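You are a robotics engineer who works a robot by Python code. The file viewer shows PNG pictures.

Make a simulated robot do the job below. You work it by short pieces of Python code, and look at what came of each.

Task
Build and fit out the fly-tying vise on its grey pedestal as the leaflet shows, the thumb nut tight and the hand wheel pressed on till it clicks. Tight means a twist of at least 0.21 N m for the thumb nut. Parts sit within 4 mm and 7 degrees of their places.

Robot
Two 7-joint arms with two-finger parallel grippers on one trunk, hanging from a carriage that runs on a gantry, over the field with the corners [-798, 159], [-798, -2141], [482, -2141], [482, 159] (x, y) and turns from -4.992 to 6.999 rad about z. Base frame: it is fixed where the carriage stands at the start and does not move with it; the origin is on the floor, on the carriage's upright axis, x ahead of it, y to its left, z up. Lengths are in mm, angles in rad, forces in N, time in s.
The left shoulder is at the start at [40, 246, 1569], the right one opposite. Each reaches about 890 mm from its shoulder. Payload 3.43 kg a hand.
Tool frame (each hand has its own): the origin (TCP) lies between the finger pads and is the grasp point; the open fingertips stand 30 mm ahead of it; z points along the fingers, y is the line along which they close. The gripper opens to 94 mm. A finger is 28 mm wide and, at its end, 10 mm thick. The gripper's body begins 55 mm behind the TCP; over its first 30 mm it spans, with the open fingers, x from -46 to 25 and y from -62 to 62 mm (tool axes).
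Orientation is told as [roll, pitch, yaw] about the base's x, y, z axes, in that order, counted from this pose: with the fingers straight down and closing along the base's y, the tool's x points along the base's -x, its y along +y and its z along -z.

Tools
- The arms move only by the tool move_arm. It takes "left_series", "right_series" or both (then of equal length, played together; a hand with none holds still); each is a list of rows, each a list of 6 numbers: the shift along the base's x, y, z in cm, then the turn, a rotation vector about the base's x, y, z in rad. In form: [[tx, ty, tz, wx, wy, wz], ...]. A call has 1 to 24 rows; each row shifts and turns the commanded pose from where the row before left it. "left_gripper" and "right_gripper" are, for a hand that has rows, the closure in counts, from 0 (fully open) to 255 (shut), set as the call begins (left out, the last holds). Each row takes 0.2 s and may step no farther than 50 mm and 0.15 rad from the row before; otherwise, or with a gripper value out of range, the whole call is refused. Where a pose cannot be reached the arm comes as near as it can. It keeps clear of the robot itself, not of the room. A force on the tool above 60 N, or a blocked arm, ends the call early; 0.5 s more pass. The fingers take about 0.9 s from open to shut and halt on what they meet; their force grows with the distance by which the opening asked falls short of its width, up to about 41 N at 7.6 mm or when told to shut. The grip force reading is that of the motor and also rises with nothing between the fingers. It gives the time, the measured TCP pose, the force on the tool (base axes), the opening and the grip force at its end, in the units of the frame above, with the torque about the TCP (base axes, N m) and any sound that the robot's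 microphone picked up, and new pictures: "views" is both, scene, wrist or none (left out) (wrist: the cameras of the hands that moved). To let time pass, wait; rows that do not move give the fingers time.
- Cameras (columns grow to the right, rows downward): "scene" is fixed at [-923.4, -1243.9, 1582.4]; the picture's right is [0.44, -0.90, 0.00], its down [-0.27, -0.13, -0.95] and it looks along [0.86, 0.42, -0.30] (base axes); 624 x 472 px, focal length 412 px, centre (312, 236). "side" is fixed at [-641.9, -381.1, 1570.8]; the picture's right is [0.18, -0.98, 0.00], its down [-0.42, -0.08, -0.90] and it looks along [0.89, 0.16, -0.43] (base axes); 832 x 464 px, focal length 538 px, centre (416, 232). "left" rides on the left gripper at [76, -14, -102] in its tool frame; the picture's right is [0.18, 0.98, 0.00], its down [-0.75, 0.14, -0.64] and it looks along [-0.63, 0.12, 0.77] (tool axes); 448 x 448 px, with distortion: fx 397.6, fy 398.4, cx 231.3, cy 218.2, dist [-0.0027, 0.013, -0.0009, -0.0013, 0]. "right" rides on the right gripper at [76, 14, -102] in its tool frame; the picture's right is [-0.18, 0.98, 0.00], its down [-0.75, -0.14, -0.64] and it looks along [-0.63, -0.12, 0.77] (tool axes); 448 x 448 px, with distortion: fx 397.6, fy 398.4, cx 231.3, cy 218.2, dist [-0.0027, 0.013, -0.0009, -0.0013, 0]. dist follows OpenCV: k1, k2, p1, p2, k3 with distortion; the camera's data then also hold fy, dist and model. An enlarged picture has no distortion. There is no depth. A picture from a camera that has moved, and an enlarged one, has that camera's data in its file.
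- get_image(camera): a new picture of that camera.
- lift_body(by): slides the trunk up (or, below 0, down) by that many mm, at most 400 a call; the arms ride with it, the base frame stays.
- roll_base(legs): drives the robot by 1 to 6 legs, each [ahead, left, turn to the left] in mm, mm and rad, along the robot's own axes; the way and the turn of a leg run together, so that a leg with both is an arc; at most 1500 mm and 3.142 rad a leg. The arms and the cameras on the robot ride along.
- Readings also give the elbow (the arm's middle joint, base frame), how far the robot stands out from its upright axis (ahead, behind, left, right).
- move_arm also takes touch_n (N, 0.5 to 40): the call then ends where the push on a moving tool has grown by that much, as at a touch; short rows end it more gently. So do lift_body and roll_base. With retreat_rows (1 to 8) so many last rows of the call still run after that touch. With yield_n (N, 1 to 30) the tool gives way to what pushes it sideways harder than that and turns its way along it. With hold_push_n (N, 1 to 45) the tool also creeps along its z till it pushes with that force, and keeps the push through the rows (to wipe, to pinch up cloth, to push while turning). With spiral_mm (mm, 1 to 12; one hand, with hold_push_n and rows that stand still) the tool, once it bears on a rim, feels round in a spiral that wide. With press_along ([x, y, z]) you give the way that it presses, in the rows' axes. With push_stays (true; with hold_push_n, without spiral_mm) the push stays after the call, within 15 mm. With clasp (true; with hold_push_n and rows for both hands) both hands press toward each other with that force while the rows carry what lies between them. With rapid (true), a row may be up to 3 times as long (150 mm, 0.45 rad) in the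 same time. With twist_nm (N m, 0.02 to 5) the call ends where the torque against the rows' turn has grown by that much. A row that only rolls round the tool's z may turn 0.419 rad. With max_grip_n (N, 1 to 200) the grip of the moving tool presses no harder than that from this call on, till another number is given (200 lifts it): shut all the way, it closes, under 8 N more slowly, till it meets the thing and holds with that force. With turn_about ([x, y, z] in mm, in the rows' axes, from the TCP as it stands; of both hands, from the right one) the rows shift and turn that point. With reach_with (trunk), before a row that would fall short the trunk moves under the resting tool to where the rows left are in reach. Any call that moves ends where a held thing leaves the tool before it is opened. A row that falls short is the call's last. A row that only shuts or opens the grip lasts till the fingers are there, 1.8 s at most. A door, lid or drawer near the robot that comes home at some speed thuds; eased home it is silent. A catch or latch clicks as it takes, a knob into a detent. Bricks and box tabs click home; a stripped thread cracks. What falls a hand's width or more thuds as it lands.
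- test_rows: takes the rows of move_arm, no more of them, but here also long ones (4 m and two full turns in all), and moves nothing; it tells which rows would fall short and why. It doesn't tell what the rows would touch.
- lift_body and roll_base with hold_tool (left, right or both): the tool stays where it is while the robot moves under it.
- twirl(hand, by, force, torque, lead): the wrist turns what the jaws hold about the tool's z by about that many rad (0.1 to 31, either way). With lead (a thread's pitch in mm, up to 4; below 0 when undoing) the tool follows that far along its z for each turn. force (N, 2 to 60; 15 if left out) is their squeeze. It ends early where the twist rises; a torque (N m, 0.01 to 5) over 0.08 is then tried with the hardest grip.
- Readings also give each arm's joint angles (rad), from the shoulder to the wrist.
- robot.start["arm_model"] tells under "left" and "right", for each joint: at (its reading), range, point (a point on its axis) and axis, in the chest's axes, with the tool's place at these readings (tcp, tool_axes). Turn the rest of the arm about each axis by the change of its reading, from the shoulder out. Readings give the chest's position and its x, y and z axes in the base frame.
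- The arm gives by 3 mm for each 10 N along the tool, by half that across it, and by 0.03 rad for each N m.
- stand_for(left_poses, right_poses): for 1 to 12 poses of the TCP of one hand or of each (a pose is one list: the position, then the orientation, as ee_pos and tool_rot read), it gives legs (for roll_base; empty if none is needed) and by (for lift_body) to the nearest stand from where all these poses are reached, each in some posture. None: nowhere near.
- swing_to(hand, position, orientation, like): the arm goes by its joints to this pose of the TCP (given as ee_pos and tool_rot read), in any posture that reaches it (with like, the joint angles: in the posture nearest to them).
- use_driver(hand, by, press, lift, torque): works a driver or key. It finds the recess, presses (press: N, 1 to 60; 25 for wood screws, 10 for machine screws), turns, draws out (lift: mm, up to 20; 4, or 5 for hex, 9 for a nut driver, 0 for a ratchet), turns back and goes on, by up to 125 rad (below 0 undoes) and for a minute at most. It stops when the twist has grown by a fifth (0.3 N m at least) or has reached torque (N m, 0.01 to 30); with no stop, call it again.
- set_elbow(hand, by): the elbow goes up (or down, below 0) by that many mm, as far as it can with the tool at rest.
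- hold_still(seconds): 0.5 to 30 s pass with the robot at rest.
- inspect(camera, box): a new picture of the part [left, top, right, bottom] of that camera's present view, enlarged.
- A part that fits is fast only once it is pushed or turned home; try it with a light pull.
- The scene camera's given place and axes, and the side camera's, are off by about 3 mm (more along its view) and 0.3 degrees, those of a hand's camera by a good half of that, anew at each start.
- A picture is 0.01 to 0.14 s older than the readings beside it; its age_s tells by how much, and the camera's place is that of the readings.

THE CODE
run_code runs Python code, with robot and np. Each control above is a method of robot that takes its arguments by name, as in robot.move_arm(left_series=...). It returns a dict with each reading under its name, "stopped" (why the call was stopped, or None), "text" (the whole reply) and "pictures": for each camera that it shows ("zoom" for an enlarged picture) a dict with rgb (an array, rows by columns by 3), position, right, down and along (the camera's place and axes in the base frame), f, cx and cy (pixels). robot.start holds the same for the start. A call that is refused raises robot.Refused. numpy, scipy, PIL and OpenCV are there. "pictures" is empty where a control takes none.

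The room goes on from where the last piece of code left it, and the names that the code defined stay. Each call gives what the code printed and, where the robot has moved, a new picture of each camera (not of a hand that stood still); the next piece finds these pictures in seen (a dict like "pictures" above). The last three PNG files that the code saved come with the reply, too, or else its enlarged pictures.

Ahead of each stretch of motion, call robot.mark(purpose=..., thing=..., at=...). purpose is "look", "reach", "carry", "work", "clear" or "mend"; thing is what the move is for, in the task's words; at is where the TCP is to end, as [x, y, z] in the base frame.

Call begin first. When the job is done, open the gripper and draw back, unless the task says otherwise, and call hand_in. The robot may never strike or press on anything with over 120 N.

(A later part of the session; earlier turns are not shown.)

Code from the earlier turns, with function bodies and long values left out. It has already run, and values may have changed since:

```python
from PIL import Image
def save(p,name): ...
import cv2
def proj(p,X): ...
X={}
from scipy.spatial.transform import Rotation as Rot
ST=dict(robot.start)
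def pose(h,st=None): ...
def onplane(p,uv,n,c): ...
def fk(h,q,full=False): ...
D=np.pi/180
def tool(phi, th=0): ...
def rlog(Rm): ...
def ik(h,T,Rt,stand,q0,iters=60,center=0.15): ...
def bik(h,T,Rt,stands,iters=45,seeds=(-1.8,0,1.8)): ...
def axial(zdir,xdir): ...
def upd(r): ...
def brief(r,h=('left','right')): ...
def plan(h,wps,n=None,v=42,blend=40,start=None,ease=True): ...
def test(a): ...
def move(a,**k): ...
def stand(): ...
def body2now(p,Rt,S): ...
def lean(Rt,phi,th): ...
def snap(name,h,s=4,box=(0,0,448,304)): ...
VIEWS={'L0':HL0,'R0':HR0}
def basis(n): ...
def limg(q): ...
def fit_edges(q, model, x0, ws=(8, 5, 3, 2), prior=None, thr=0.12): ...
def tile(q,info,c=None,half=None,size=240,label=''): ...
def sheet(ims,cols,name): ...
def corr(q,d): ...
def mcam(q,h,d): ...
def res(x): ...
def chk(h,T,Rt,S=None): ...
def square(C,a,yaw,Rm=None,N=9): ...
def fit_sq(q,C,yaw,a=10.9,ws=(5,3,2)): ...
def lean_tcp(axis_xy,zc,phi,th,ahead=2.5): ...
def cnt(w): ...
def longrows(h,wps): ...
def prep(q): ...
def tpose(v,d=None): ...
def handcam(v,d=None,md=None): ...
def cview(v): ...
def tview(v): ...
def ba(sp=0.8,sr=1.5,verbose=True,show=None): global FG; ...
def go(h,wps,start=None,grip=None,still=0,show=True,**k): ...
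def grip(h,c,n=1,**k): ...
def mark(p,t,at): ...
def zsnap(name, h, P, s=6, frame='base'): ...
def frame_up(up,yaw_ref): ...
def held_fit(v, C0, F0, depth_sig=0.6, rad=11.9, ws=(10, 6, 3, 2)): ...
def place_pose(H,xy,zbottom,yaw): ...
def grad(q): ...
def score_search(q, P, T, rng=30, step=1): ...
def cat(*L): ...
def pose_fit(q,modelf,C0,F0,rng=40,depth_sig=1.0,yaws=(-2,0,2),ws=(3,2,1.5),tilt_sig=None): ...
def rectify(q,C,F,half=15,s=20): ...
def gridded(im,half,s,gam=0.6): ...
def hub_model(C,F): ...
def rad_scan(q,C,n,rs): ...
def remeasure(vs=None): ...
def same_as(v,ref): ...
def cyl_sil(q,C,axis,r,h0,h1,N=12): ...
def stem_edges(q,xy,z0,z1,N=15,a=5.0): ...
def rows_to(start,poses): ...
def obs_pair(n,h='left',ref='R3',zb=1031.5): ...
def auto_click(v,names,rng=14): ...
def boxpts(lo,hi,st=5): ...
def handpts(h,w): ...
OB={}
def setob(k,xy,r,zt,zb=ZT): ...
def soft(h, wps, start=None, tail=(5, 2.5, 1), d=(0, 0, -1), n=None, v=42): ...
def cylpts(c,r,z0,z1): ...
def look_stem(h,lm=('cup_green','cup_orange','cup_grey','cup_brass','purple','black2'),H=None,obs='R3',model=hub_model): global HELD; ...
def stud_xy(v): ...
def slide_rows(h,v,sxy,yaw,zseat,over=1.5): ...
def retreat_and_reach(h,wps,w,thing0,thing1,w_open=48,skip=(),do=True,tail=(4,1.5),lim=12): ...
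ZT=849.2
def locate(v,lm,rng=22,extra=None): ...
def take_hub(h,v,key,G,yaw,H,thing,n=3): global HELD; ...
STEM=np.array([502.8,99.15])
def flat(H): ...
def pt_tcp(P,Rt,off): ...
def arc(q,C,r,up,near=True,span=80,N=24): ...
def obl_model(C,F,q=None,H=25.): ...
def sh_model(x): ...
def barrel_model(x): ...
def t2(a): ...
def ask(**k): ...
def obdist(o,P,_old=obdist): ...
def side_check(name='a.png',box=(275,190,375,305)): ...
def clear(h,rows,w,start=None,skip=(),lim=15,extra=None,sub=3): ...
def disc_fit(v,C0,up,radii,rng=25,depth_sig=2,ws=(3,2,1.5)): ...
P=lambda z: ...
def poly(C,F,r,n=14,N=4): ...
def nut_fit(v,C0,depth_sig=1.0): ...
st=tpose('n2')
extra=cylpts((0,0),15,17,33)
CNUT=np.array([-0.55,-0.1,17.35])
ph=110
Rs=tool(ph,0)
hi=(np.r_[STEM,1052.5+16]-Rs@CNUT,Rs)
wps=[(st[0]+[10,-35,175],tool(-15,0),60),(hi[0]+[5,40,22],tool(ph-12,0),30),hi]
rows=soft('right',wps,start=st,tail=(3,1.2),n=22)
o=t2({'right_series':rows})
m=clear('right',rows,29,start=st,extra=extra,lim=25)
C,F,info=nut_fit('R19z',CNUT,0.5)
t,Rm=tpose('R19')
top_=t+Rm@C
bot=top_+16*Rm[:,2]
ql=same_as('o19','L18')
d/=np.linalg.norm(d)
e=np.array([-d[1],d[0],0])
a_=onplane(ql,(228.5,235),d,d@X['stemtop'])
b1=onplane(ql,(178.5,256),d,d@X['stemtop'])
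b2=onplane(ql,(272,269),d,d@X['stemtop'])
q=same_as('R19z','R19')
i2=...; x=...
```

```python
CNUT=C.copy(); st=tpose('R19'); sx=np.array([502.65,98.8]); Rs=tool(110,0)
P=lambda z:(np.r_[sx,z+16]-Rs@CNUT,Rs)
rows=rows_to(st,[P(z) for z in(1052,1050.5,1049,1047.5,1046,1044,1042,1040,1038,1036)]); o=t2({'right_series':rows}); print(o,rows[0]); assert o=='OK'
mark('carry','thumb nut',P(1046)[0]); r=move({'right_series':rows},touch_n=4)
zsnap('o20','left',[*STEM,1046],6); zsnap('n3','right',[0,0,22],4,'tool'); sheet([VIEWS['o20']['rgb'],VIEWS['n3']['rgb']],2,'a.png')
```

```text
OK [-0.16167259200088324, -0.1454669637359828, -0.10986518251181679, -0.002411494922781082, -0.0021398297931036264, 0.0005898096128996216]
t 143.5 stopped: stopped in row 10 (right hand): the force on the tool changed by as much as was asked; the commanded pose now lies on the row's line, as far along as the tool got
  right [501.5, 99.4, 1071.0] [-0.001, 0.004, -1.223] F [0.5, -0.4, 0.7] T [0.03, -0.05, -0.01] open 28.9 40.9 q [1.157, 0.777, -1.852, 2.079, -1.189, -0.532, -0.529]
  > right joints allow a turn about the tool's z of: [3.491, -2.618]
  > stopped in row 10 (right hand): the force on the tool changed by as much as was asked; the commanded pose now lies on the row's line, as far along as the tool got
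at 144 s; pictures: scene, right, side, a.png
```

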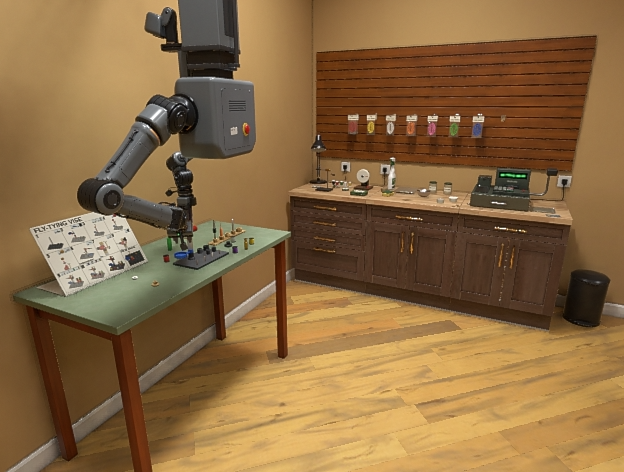

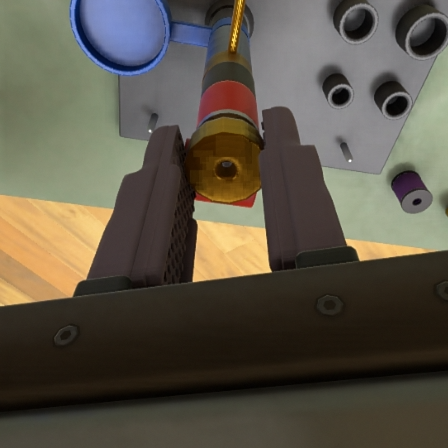

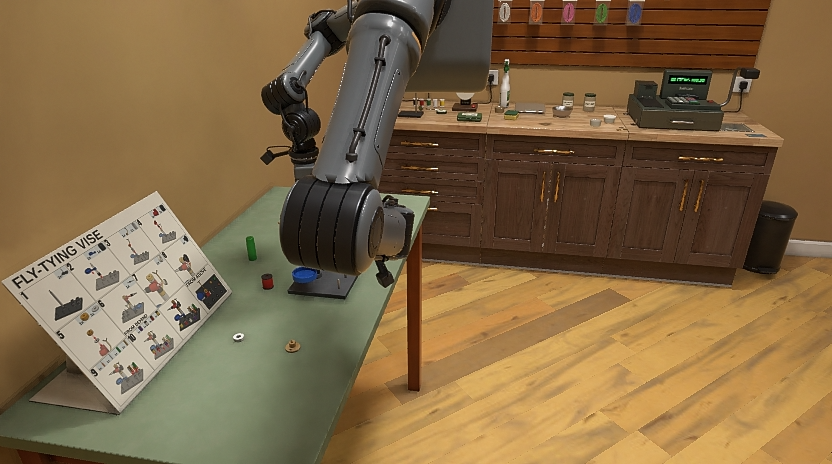

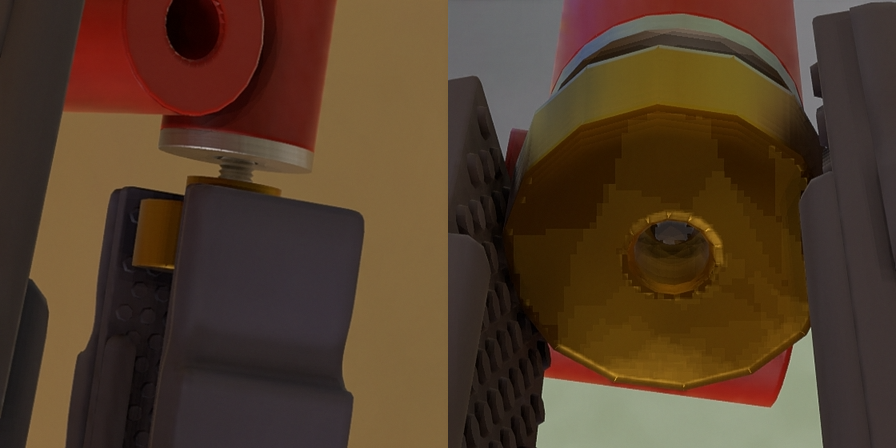

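```python
mark('work','thumb nut',[502.6,99,1067])
r=upd(robot.twirl(hand='right',by=30,force=15,torque=0.3,lead=1.0)); brief(r,'right')
zsnap('o21','left',[*STEM,1040],6); zsnap('n4','right',[0,0,22],3,'tool'); sheet([VIEWS['o21']['rgb'],VIEWS['n4']['rgb']],2,'a.png')
```

```text
t 205.8 stopped: None
  right [501.6, 99.6, 1066.8] [-0.002, 0.003, 1.91] F [0.3, -0.7, -0.5] T [-0.02, -0.01, -0.03] open 45.6 0.0 q [0.763, 0.787, -1.36, 2.032, -1.459, -0.663, 2.531]
  > fingers rolled: 18.85
  > strokes: 7
at 206 s; pictures: scene, right, side, a.png
```

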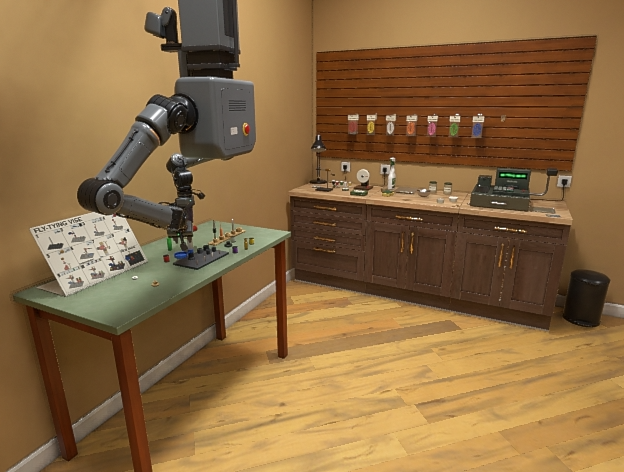

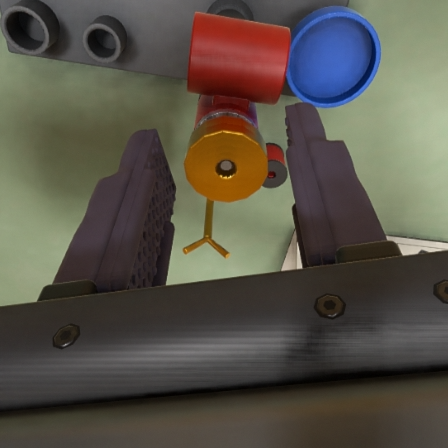

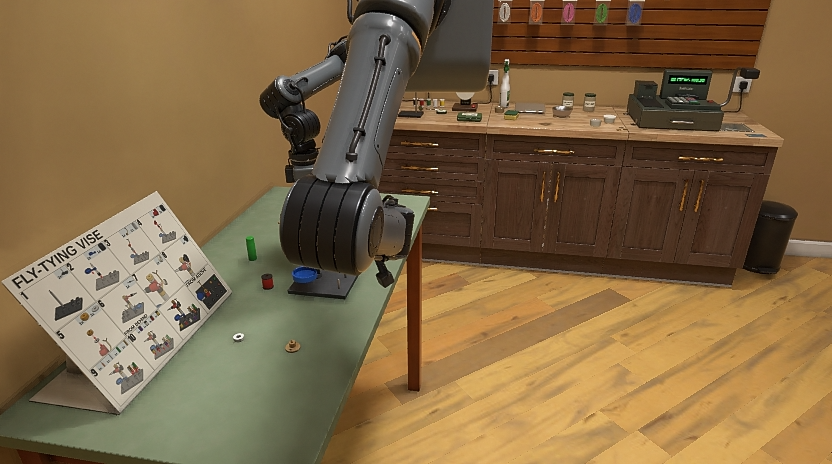

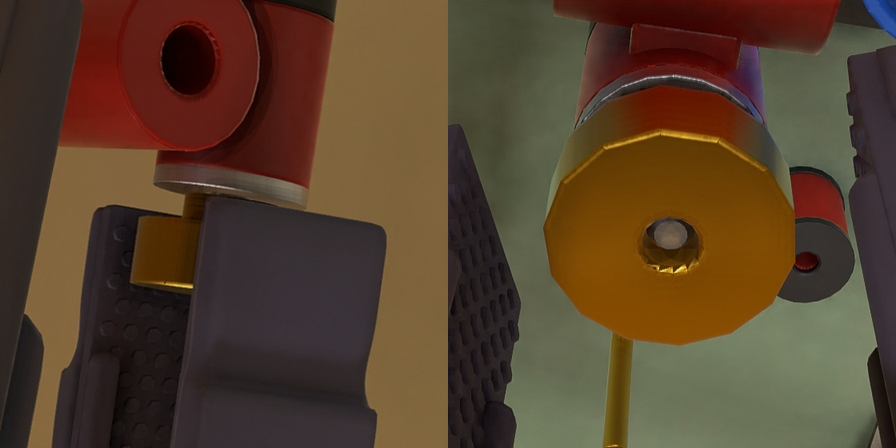

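```python
print([l for l in r['text'].split('\n') if not l.startswith(('left_','right_'))])
mark('work','thumb nut',[502.6,99,1066])
r=upd(robot.twirl(hand='right',by=12,force=15,torque=0.3,lead=1.0)); brief(r,'right')
zsnap('o22','left',[*STEM,1040],6); zsnap('n5','right',[0,0,22],3,'tool'); sheet([VIEWS['o22']['rgb'],VIEWS['n5']['rgb']],2,'a.png')
```

```text
['clock: 205.8', 'trunk travel left (down, up): [-701.0, 80.0]', 'robot x, y, heading: [358.7, -225.5, 1.722]', 'stands out: [412.0, 94.0, 571.0, 536.0]', 'chest position: [357.9, -226.9, 1549.5]', 'chest axes: [[-0.1509, 0.9885, 0.0], [-0.9885, -0.1509, 0.0], [0.0, 0.0, 1.0]]', 'fingers rolled: 18.85', 'strokes: 7']
t 265.3 stopped: the twist at the wrist rose to the torque asked for
  right [502.5, 98.7, 1066.1] [-0.001, 0.0, -2.491] F [-0.3, -0.3, -0.6] T [0.05, -0.01, 0.01] open 46.3 0.1 q [0.784, 0.794, -1.393, 2.035, -1.431, -0.656, 0.646]
  > fingers rolled: 10.577
  > strokes: 6
  > stopped: the twist at the wrist rose to the torque asked for
at 265 s; pictures: scene, right, side, a.png
```

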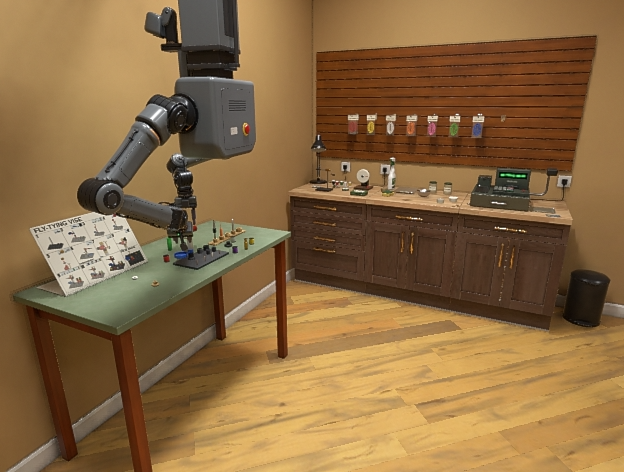

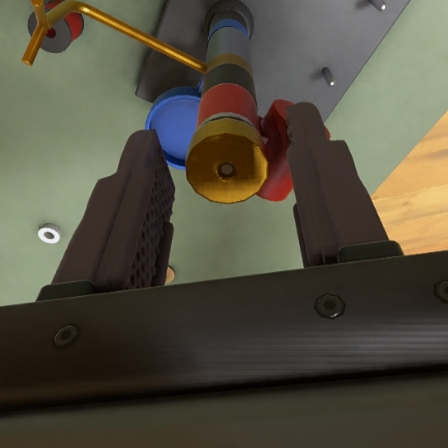

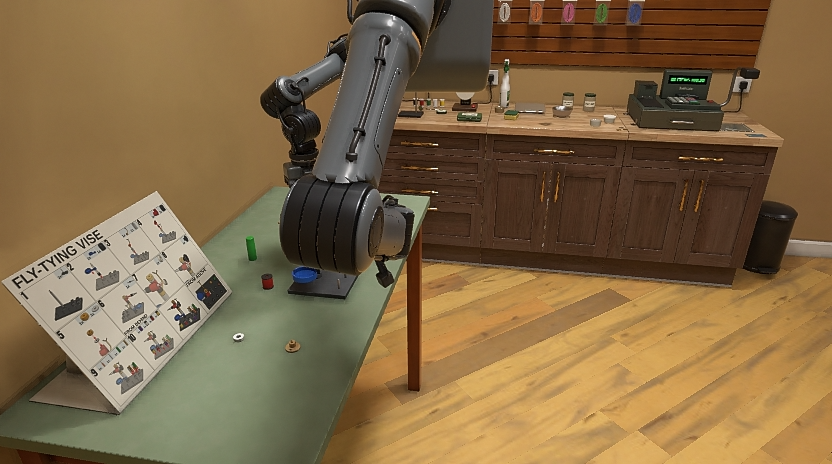

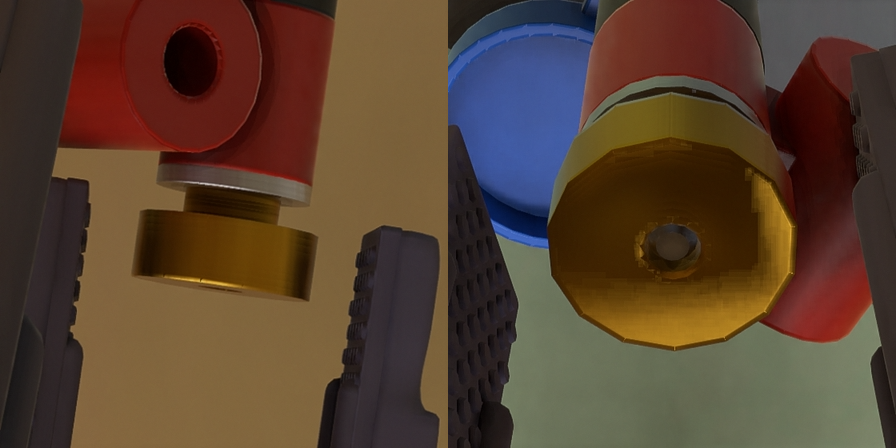

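```python
setob('stack',STEM,15,1050); OB.pop('stem',None)
snap('R20','right')
p0,R_=pose('right'); print(np.arctan2(R_[1,0],R_[0,0])/D)
def ring_grip(ph,th):
    if th>0: return lean_tcp(X['ring'],ZT+1.5,ph,th,1.0)
    if th==0: return (np.r_[X['ring'][:2],ZT+31.5],tool(ph,0))
    return pt_tcp([*X['ring'][:2],ZT+1.5+2*np.sin(-th*D)],tool(ph,th),[12,0,30])
for ph,th in((0,0),(37,0),(90,0),(-20,-20),(-20,-35),(10,-35),(0,-20),(160,35),(140,35),(120,35),(180,35),(160,20)):
    G=ring_grip(ph,th); mid=(np.array([400,150,1085.]),Rot.from_rotvec(0.5*rlog(G[1]@R_.T)).as_matrix()@R_)
    print(ph,th,t2(longrows('right',[(p0+[0,0,30],None),mid,(G[0]+[10,0,50],G[1]),G]))[:110])
```

```text
37.276213232911935
0 0 row 4 (row 4: the arm would meet the robot's body; short by 14.0 mm and 0.0 rad; another posture of the arm re
37 0 row 4 (row 4: the arm would meet the robot's body; short by 15.0 mm and 0.0 rad; another posture of the arm re
90 0 row 4 (row 4: the arm would meet the robot's body; short by 15.0 mm and 0.0 rad; another posture of the arm re
-20 -20 OK
-20 -35 OK
10 -35 OK
0 -20 OK
160 35 OK
140 35 OK
120 35 OK
180 35 OK
160 20 OK
at 265 s; pictures: scene, side, 756_zoom.png, 757_zoom.png, 758_zoom.png
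```

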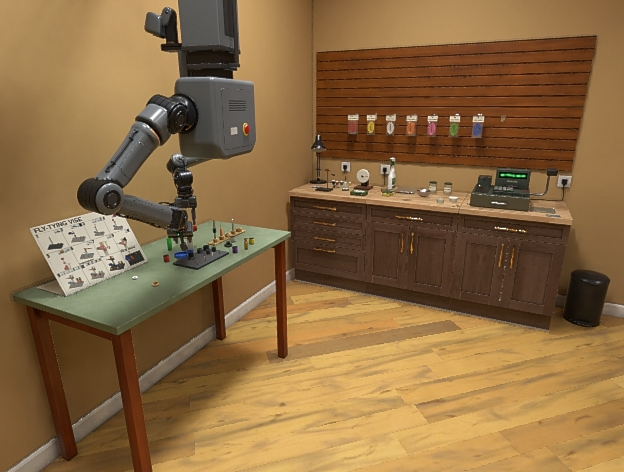

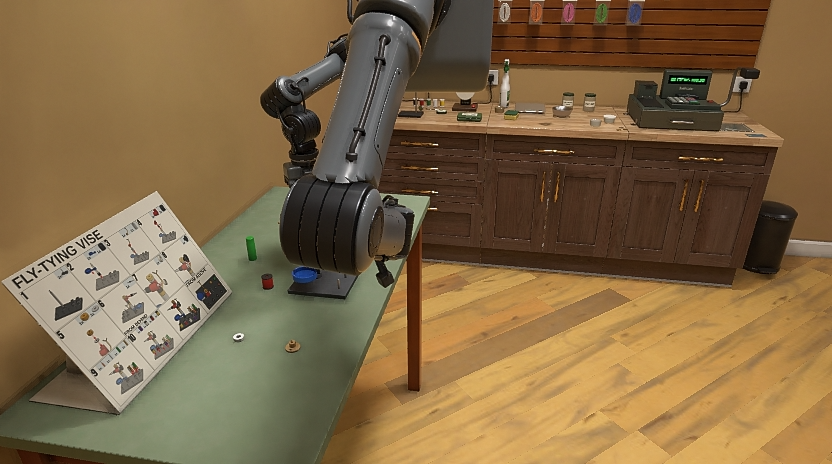

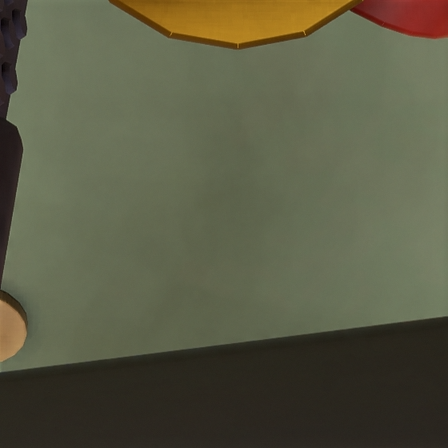

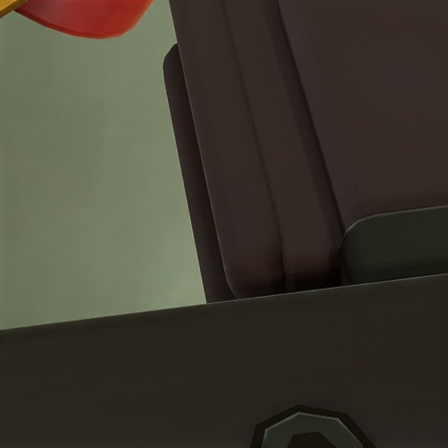

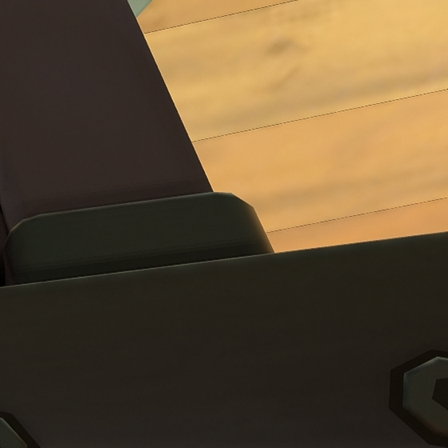

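```python
def side_rect(q,base,half=30,z0=845,z1=990,s=6):
    d=np.r_[base[:2]-q['position'][:2],0]; d/=np.linalg.norm(d); e=np.array([d[1],-d[0],0])
    xs=(np.arange(2*half*s)+.5)/s-half; zs=z1-(np.arange((z1-z0)*s)+.5)/s
    P=np.r_[base[:2],0]+xs[None,:,None]*e+zs[:,None,None]*np.array([0,0,1.])
    uv=proj(q,P).astype(np.float32); im=cv2.remap(q['rgb'],uv[...,0],uv[...,1],cv2.INTER_CUBIC); im=(255*(im/255.)**0.7).astype(np.uint8)
    for z in range(z0+5,z1,10):
        y=int((z1-z)*s); cv2.line(im,(0,y),(12,y),(255,0,255),1); cv2.putText(im,str(z),(14,y+4),0,0.35,(255,255,0),1)
    for x in range(-half,half+1,5): cv2.line(im,(int((x+half)*s),0),(int((x+half)*s),14 if x%10==0 else 7),(255,0,255),1)
    return im
ims=[side_rect(cview('R1'),X['jawtip'],20),side_rect(cview('L18'),X['jawtip'],20),side_rect(cview('R1'),X['wheel'],30),side_rect(cview('R1'),X['orangetip'],20),side_rect(cview('L18'),X['greytip'],20),side_rect(cview('R1'),X['brass'],20),side_rect(cview('L18'),X['green'],20)]
Image.fromarray(np.hstack(ims)).save('a.png')
def both(wl,wr):
    n=max(len(wl),len(wr)); wl=list(wl)+[wl[-1]]*(n-len(wl)); wr=list(wr)+[wr[-1]]*(n-len(wr))
    a=longrows('left',wl); a.update(longrows('right',wr)); return a
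def tfull(a):
    t=robot.test_rows(**a)['text']; return 'OK' if 'every row' in t else t.replace('another posture of the arm reaches the last pose','other posture').replace('with reach_with the robot looks for a place from which the rows are in reach','')[:260]
BORE=np.array([502.8,72.9,1016.8])
def mount_R(th,el=0,under=True):
    # hand on the hub side, from the front; th from the wheel's axis
    rr=np.array([0,-np.cos(el*D),np.sin(el*D)]); z=np.cos(th*D)*np.array([1,0,0.])-np.sin(th*D)*rr
    x=np.sin(th*D)*np.array([1,0,0.])+np.cos(th*D)*rr
    return axial(z,x if under else -x)
pR,RR=pose('right'); pL,RL=pose('left')
for th in(45,50,55):
  for xd in([0,0,1],[0,1,0],[0,1,1]):
    Rl=axial([1,0,0],xd); holdL=(np.array([452,72.9,1016.8]),Rl)
    Rm=mount_R(th); m0=pt_tcp([553,72.9,1016.8],Rm,[12,0,30])
    Gw=pt_tcp([*X['wheel'][:2],ZT+3],tool(-65,-th),[12,0,30])
    wr=[(pR+[0,0,30],None),(Gw[0]+[0,0,150],Gw[1]),Gw,(Gw[0]+[0,0,120],None),(m0[0]+[40,0,0],Rm),m0]
    wl=[(pL,None),(pL,None),(holdL[0]-[80,0,0],Rl),holdL]
    print(th,xd,tfull(both(wl,wr)))
```

```text
45 [0, 0, 1] right hand would fall short: row 5, 6 (row 5: the arm would meet the robot's body; short by 13.0 mm and 0.105 rad; no clear posture reaches the last pose from here; it does with the tool turned by [-0.122, 0.122, 0.192] rad about the base axes; )
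45 [0, 1, 0] right hand would fall short: row 5, 6 (row 5: the arm would meet the robot's body; short by 13.0 mm and 0.105 rad; no clear posture reaches the last pose from here; it does with the tool turned by [-0.122, 0.122, 0.192] rad about the base axes; )
45 [0, 1, 1] right hand would fall short: row 5, 6 (row 5: the arm would meet the robot's body; short by 13.0 mm and 0.105 rad; no clear posture reaches the last pose from here; it does with the tool turned by [-0.122, 0.122, 0.192] rad about the base axes; )
50 [0, 0, 1] right hand would fall short: row 6 (row 6: the arm would meet the robot's body; short by 43.0 mm and 0.017 rad; the last pose is in reach with the trunk moved by -150.0 mm; )
50 [0, 1, 0] right hand would fall short: row 6 (row 6: the arm would meet the robot's body; short by 43.0 mm and 0.017 rad; the last pose is in reach with the trunk moved by -150.0 mm; )
50 [0, 1, 1] right hand would fall short: row 6 (row 6: the arm would meet the robot's body; short by 42.0 mm and 0.017 rad; the last pose is in reach with the trunk moved by -150.0 mm; )
55 [0, 0, 1] right hand would fall short: row 6 (row 6: the arm would meet the robot's body; short by 21.0 mm and 0.0 rad; the last pose is in reach with the trunk moved by -100.0 mm; )
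55 [0, 1, 0] right hand would fall short: row 6 (row 6: the arm would meet the robot's body; short by 21.0 mm and 0.0 rad; the last pose is in reach with the trunk moved by -100.0 mm; )
55 [0, 1, 1] right hand would fall short: row 6 (row 6: the arm would meet the robot's body; short by 18.0 mm and 0.0 rad; the last pose is in reach with the trunk moved by -100.0 mm; )
at 265 s; pictures: scene, side, a.png
```

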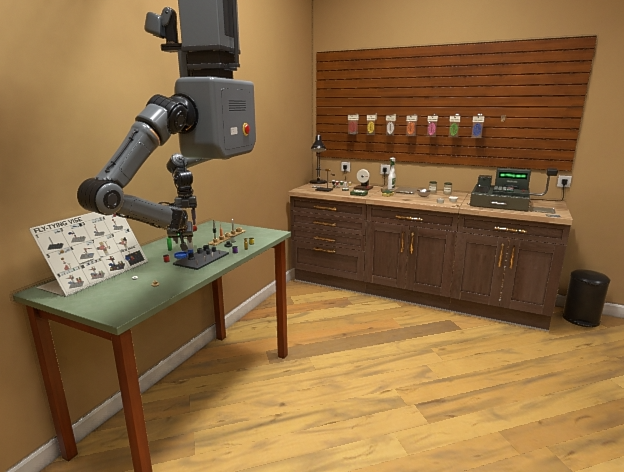

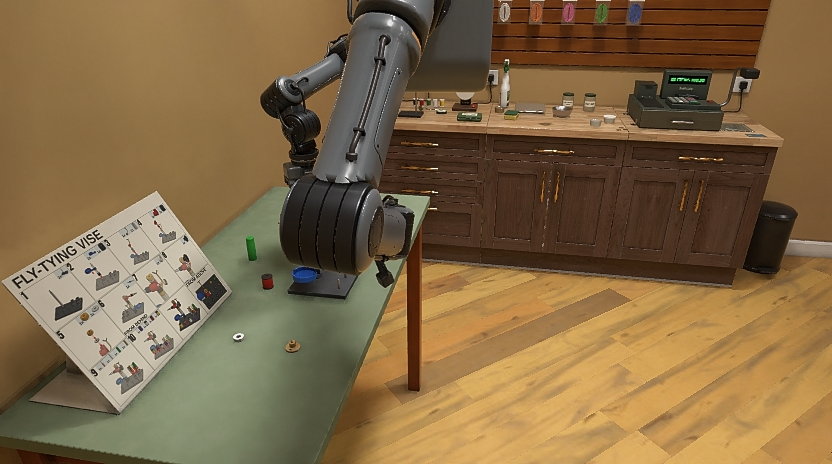

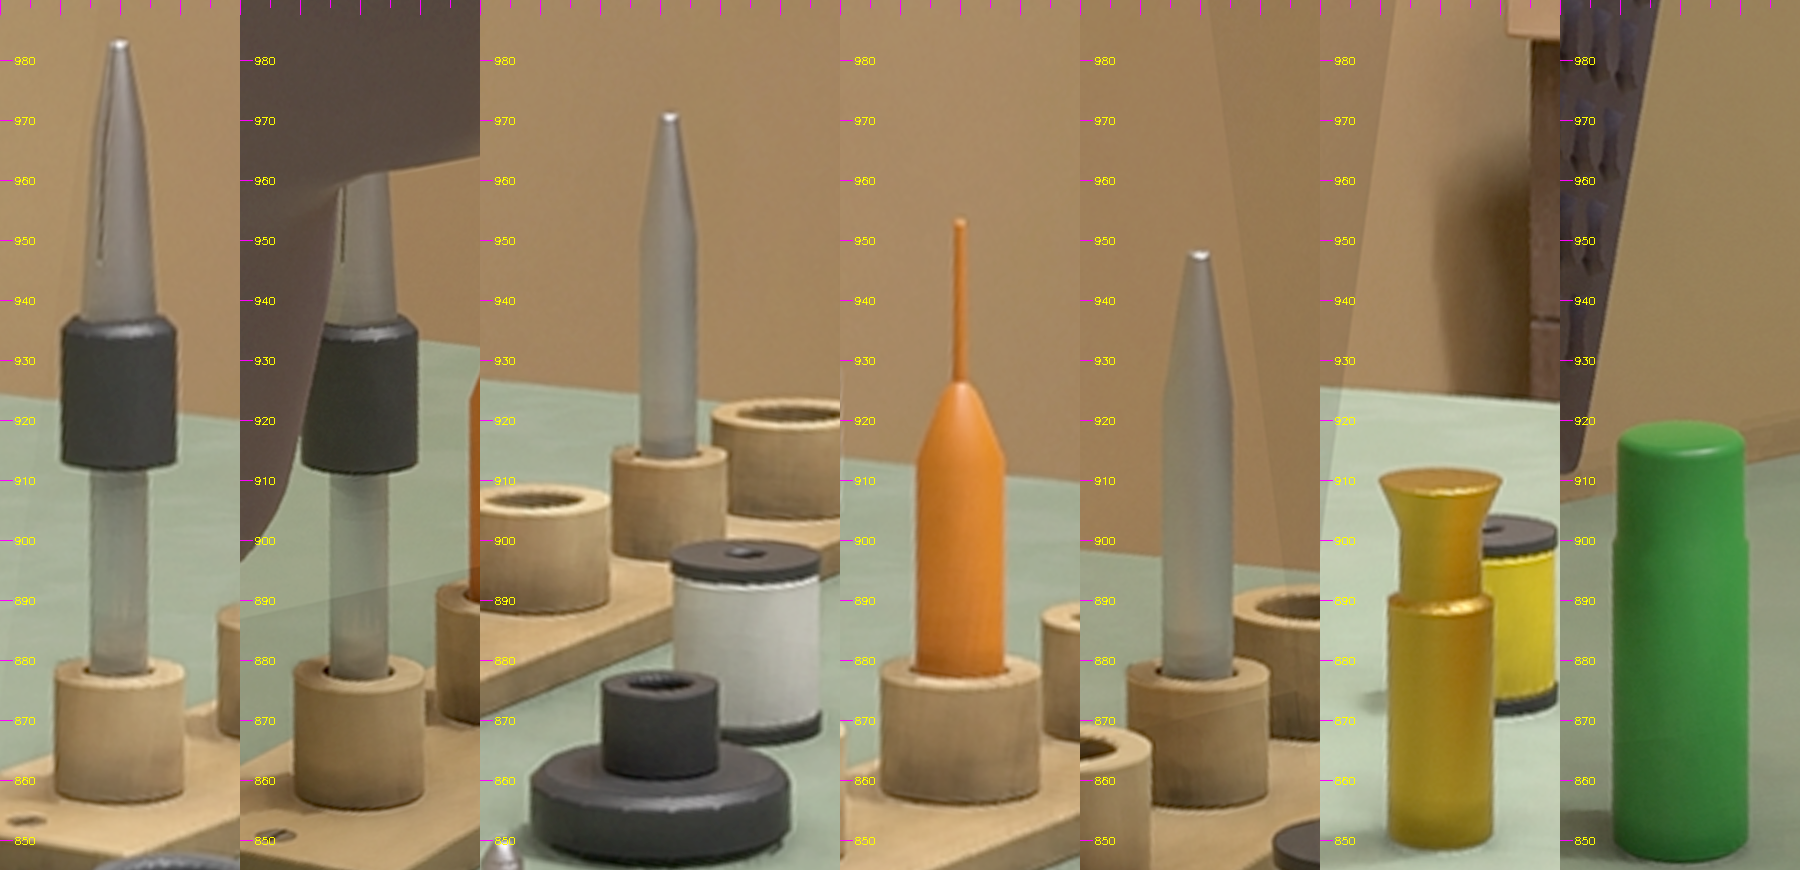

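```python
import inspect as _insp
from PIL import Image
a=robot.get_image(camera='side')['pictures']['side']; b=robot.get_image(camera='scene')['pictures']['scene']
Image.fromarray(a['rgb']).save('side_now.png'); Image.fromarray(b['rgb']).save('scene_now.png')
import os; print(os.getcwd(), sorted(os.listdir('.'))[:200])
```

```text
/workdir/runs/start0 ['.link', '.mark', '.new', '.shown', 'a.png', 'b.png', 'c.png', 'now.json', 'pics', 'printed.txt', 'scene_now.png', 'side_now.png']
at 265 s; pictures: side_now.png, scene_now.png
```

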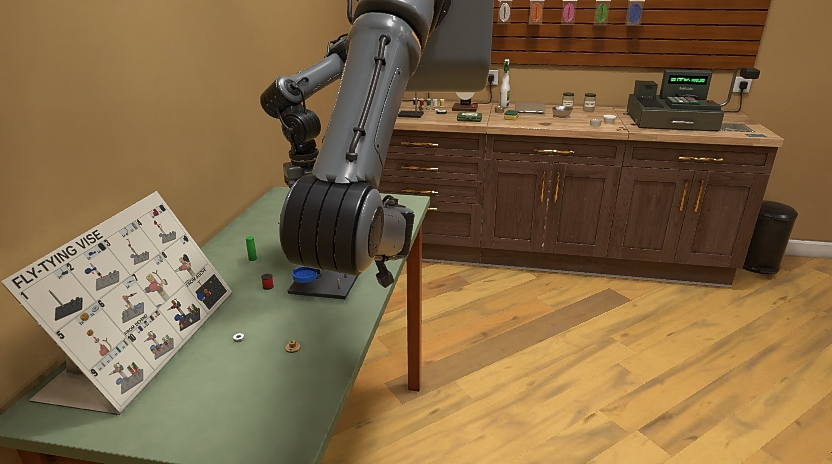

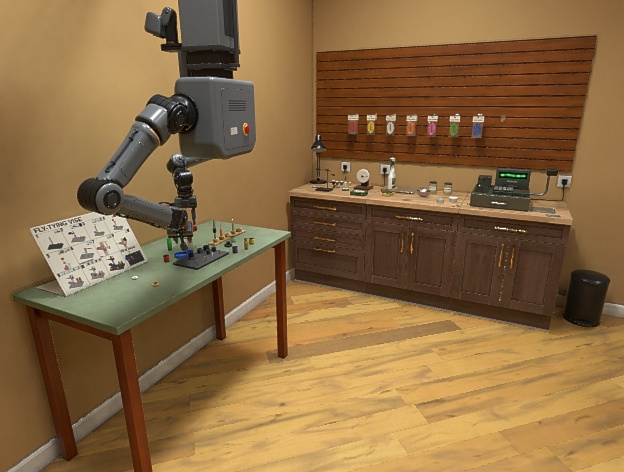

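```python
p=robot.inspect(camera='side',box=[85,240,205,330])['pictures']['zoom']
Image.fromarray(p['rgb']).save('a.png'); print(p['rgb'].shape)
p=robot.inspect(camera='side',box=[135,265,235,370])['pictures']['zoom']
Image.fromarray(p['rgb']).save('b.png')
p=robot.get_image(camera='left')['pictures']['left']
Image.fromarray(p['rgb']).resize((896,896),Image.LANCZOS).save('c.png')
print(sorted(os.listdir('pics'))[-20:])
```

```text
(464, 832, 3)
['771_side.json', '771_side.png', '781_left.json', '781_left.png', '781_right.json', '781_right.png', '781_scene.json', '781_scene.png', '781_side.json', '781_side.png', '782_side.json', '782_side.png', '783_scene.json', '783_scene.png', '784_zoom.json', '784_zoom.png', '785_zoom.json', '785_zoom.png', '786_left.json', '786_left.png']
at 265 s; pictures: a.png, b.png, c.png
```

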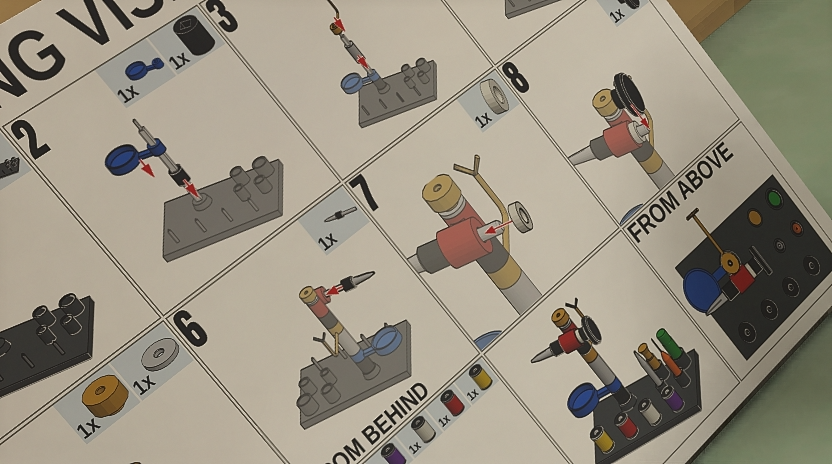

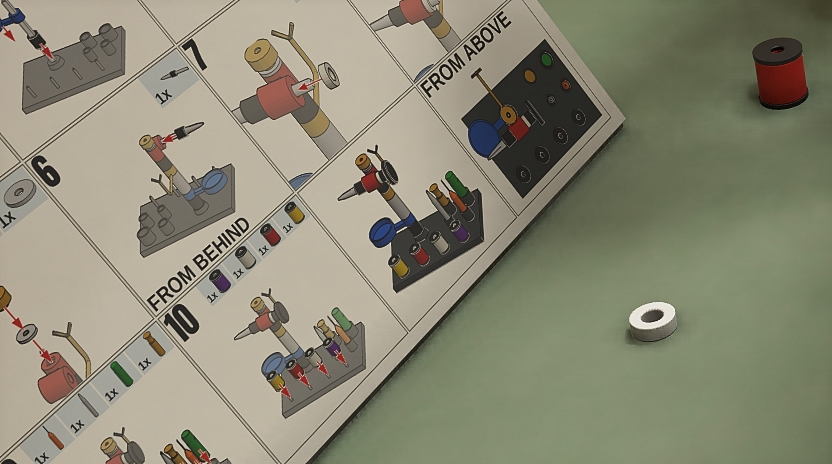

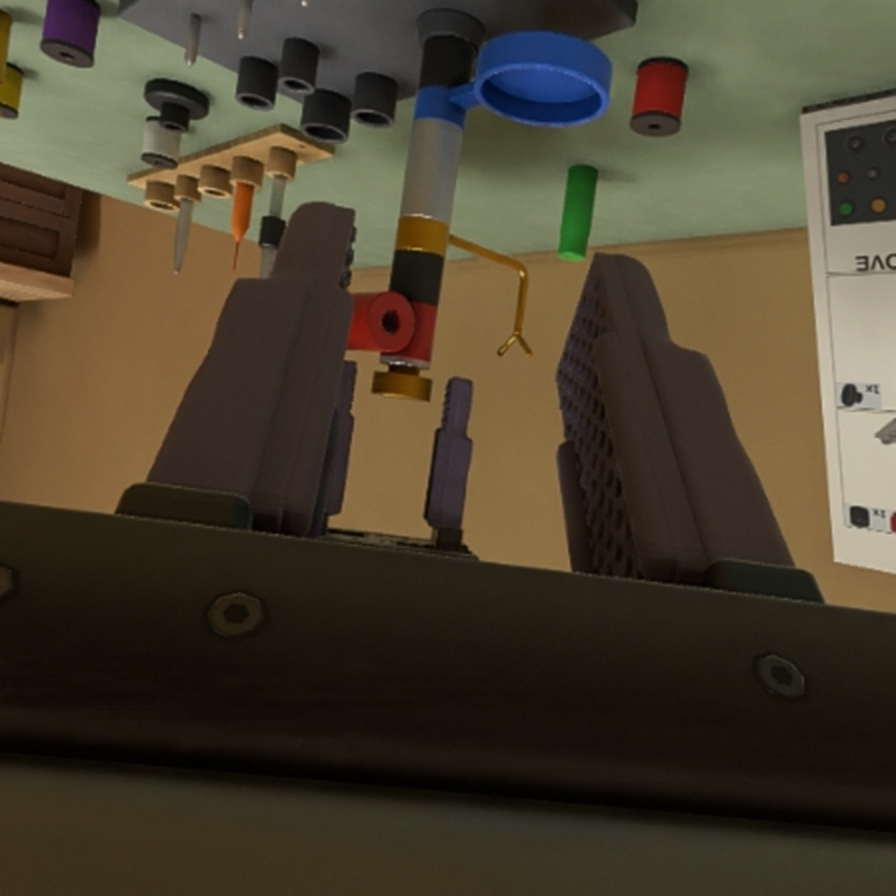

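```python
ims=[]
for box in ([138,255,170,287],[165,240,197,272],[122,260,154,292]):
    p=robot.inspect(camera='side',box=box)['pictures']['zoom']
    ims.append(Image.fromarray(p['rgb'])); print(p['rgb'].shape)
for im,n in zip(ims,'abc'): im.save(n+'.png')
```

```text
(464, 832, 3)
(464, 832, 3)
(464, 832, 3)
at 265 s; pictures: a.png, b.png, c.png
```

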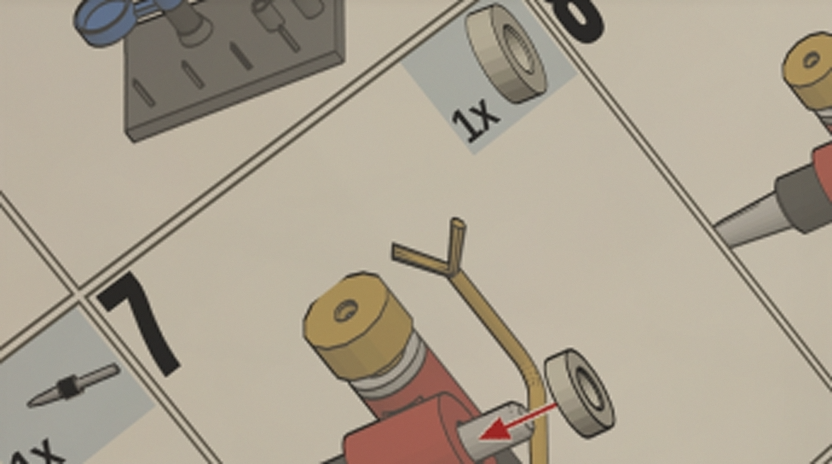

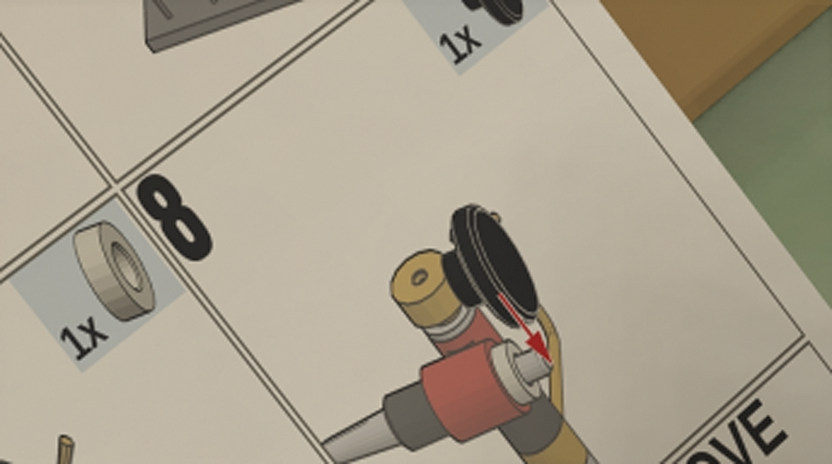

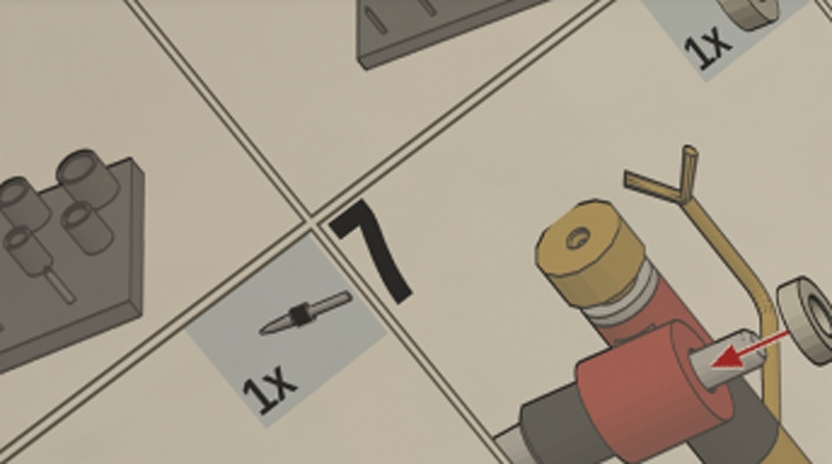

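```python
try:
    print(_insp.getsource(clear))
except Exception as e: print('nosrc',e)
import dis
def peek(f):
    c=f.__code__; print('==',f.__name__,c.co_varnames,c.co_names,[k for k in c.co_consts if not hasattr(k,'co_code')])
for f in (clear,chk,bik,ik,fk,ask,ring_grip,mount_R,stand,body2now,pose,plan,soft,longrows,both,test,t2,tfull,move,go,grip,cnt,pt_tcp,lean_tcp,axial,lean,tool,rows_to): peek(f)
print(stand()); print(pose('left')); print(pose('right'))
print(ST.keys())
print(robot.start['arm_model']['right'])
```

```text
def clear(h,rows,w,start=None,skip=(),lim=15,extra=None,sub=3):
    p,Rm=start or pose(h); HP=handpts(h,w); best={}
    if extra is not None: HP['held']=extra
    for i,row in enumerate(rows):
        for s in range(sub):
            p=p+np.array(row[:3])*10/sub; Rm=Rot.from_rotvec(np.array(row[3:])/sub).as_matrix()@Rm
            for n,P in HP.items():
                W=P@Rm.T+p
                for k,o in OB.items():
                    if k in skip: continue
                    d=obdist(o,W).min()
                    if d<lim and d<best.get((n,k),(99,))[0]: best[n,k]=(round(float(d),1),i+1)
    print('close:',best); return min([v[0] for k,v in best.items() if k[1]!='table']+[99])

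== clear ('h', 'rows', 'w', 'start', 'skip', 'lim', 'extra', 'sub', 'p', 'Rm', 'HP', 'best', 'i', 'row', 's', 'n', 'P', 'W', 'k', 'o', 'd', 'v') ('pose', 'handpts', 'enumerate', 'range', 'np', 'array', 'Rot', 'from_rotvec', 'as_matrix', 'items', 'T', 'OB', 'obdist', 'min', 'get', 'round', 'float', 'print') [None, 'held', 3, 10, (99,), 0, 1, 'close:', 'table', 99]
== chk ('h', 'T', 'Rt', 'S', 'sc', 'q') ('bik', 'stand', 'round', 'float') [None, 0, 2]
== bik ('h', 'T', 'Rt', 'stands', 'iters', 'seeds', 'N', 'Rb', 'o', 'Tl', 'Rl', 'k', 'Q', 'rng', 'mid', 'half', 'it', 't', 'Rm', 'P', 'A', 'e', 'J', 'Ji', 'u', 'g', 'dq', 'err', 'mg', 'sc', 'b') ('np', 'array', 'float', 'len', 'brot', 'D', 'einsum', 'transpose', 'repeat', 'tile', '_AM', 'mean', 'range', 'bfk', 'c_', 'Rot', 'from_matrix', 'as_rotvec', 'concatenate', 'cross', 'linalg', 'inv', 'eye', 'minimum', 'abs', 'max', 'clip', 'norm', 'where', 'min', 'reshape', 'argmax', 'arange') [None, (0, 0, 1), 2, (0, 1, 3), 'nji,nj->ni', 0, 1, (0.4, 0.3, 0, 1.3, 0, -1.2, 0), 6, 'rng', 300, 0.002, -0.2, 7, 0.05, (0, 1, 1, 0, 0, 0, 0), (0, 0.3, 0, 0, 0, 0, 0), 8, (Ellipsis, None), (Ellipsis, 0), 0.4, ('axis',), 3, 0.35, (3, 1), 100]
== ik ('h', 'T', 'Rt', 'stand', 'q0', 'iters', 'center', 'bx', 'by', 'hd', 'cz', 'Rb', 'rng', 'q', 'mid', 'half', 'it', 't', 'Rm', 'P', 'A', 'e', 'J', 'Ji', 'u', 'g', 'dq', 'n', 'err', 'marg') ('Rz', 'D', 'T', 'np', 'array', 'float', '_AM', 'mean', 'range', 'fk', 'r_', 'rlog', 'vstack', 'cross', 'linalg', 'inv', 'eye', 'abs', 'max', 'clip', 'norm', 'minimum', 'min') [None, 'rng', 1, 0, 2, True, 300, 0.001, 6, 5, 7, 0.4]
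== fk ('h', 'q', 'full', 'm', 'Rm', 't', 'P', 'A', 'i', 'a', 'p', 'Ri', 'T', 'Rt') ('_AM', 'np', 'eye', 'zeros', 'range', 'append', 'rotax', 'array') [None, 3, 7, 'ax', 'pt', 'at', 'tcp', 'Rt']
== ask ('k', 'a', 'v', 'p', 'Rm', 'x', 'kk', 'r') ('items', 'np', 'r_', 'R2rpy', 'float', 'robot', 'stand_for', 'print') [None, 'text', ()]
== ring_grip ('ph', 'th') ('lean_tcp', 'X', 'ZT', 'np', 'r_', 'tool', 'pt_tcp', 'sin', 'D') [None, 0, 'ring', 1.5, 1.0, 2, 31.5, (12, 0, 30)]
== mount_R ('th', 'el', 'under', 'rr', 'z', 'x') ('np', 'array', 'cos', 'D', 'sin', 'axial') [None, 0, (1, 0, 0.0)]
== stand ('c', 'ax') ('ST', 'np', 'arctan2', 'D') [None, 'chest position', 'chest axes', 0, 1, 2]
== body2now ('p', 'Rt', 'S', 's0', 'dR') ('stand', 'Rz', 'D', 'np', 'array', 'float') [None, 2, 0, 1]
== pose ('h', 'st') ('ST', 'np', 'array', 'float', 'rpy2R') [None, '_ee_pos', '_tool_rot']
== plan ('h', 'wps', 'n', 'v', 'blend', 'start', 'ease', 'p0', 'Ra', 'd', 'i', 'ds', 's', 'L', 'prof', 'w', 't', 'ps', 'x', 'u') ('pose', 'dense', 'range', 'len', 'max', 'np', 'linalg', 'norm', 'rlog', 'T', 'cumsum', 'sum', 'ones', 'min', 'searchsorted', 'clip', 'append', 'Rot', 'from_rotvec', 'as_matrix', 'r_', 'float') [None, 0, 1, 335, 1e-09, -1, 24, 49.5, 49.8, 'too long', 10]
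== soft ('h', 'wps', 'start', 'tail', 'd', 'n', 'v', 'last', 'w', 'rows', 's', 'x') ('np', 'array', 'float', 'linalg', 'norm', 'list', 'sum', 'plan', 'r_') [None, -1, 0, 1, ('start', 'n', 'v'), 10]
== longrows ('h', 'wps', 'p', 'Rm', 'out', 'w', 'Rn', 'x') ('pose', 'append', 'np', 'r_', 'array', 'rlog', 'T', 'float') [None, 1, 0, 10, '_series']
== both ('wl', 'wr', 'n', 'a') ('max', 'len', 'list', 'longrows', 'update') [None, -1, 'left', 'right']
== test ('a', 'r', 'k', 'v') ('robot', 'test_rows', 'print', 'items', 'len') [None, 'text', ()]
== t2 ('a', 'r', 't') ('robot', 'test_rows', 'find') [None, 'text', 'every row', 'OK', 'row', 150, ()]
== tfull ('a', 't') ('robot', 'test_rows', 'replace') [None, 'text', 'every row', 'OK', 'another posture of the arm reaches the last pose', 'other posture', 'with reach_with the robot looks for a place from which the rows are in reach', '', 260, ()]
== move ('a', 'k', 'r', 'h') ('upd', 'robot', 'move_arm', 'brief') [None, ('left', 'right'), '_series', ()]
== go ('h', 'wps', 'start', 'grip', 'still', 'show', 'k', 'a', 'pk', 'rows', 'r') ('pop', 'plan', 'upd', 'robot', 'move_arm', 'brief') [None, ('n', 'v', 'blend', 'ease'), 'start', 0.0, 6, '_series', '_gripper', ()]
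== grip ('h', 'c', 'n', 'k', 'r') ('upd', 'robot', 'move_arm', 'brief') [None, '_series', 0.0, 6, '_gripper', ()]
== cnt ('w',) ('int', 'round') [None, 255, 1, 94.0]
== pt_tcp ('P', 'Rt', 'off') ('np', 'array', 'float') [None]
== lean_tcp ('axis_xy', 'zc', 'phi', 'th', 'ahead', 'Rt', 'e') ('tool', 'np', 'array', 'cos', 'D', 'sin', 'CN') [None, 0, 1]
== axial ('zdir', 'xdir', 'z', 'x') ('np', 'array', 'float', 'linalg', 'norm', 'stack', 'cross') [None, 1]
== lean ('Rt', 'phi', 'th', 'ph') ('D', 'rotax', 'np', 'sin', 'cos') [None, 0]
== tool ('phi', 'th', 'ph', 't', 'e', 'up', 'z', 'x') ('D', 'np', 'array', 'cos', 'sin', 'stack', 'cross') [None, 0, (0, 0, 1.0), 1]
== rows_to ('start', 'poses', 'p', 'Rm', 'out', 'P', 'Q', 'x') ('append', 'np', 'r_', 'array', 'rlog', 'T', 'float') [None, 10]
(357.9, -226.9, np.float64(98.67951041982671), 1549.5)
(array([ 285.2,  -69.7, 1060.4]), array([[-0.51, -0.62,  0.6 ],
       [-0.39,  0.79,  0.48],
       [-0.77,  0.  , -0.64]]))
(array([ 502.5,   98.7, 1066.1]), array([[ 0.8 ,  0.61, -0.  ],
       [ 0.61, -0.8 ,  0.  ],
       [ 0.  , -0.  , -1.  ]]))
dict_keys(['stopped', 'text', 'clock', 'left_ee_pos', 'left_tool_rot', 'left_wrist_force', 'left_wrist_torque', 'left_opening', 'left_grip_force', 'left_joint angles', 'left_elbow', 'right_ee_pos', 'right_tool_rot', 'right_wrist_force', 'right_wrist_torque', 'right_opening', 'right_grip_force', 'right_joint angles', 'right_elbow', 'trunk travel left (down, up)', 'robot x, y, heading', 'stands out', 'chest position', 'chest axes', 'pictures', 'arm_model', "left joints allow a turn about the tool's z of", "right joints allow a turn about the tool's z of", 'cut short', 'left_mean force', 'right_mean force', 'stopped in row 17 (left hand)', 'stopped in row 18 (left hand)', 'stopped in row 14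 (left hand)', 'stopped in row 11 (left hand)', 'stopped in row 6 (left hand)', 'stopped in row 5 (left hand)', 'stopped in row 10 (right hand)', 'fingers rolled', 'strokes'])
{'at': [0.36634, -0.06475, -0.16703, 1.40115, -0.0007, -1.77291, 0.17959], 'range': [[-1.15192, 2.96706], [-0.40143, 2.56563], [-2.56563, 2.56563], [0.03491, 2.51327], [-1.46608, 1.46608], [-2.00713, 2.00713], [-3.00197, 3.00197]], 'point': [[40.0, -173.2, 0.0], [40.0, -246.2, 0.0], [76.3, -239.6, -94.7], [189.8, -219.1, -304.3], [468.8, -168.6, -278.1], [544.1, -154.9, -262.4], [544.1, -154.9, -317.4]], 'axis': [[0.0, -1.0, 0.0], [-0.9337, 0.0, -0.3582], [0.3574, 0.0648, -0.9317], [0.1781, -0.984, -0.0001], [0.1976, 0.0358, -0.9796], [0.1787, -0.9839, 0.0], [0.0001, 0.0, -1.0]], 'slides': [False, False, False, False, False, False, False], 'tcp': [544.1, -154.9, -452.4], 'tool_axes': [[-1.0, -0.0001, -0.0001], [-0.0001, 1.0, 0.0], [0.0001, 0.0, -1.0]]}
at 265 s; pictures: none, as the robot has not moved
```

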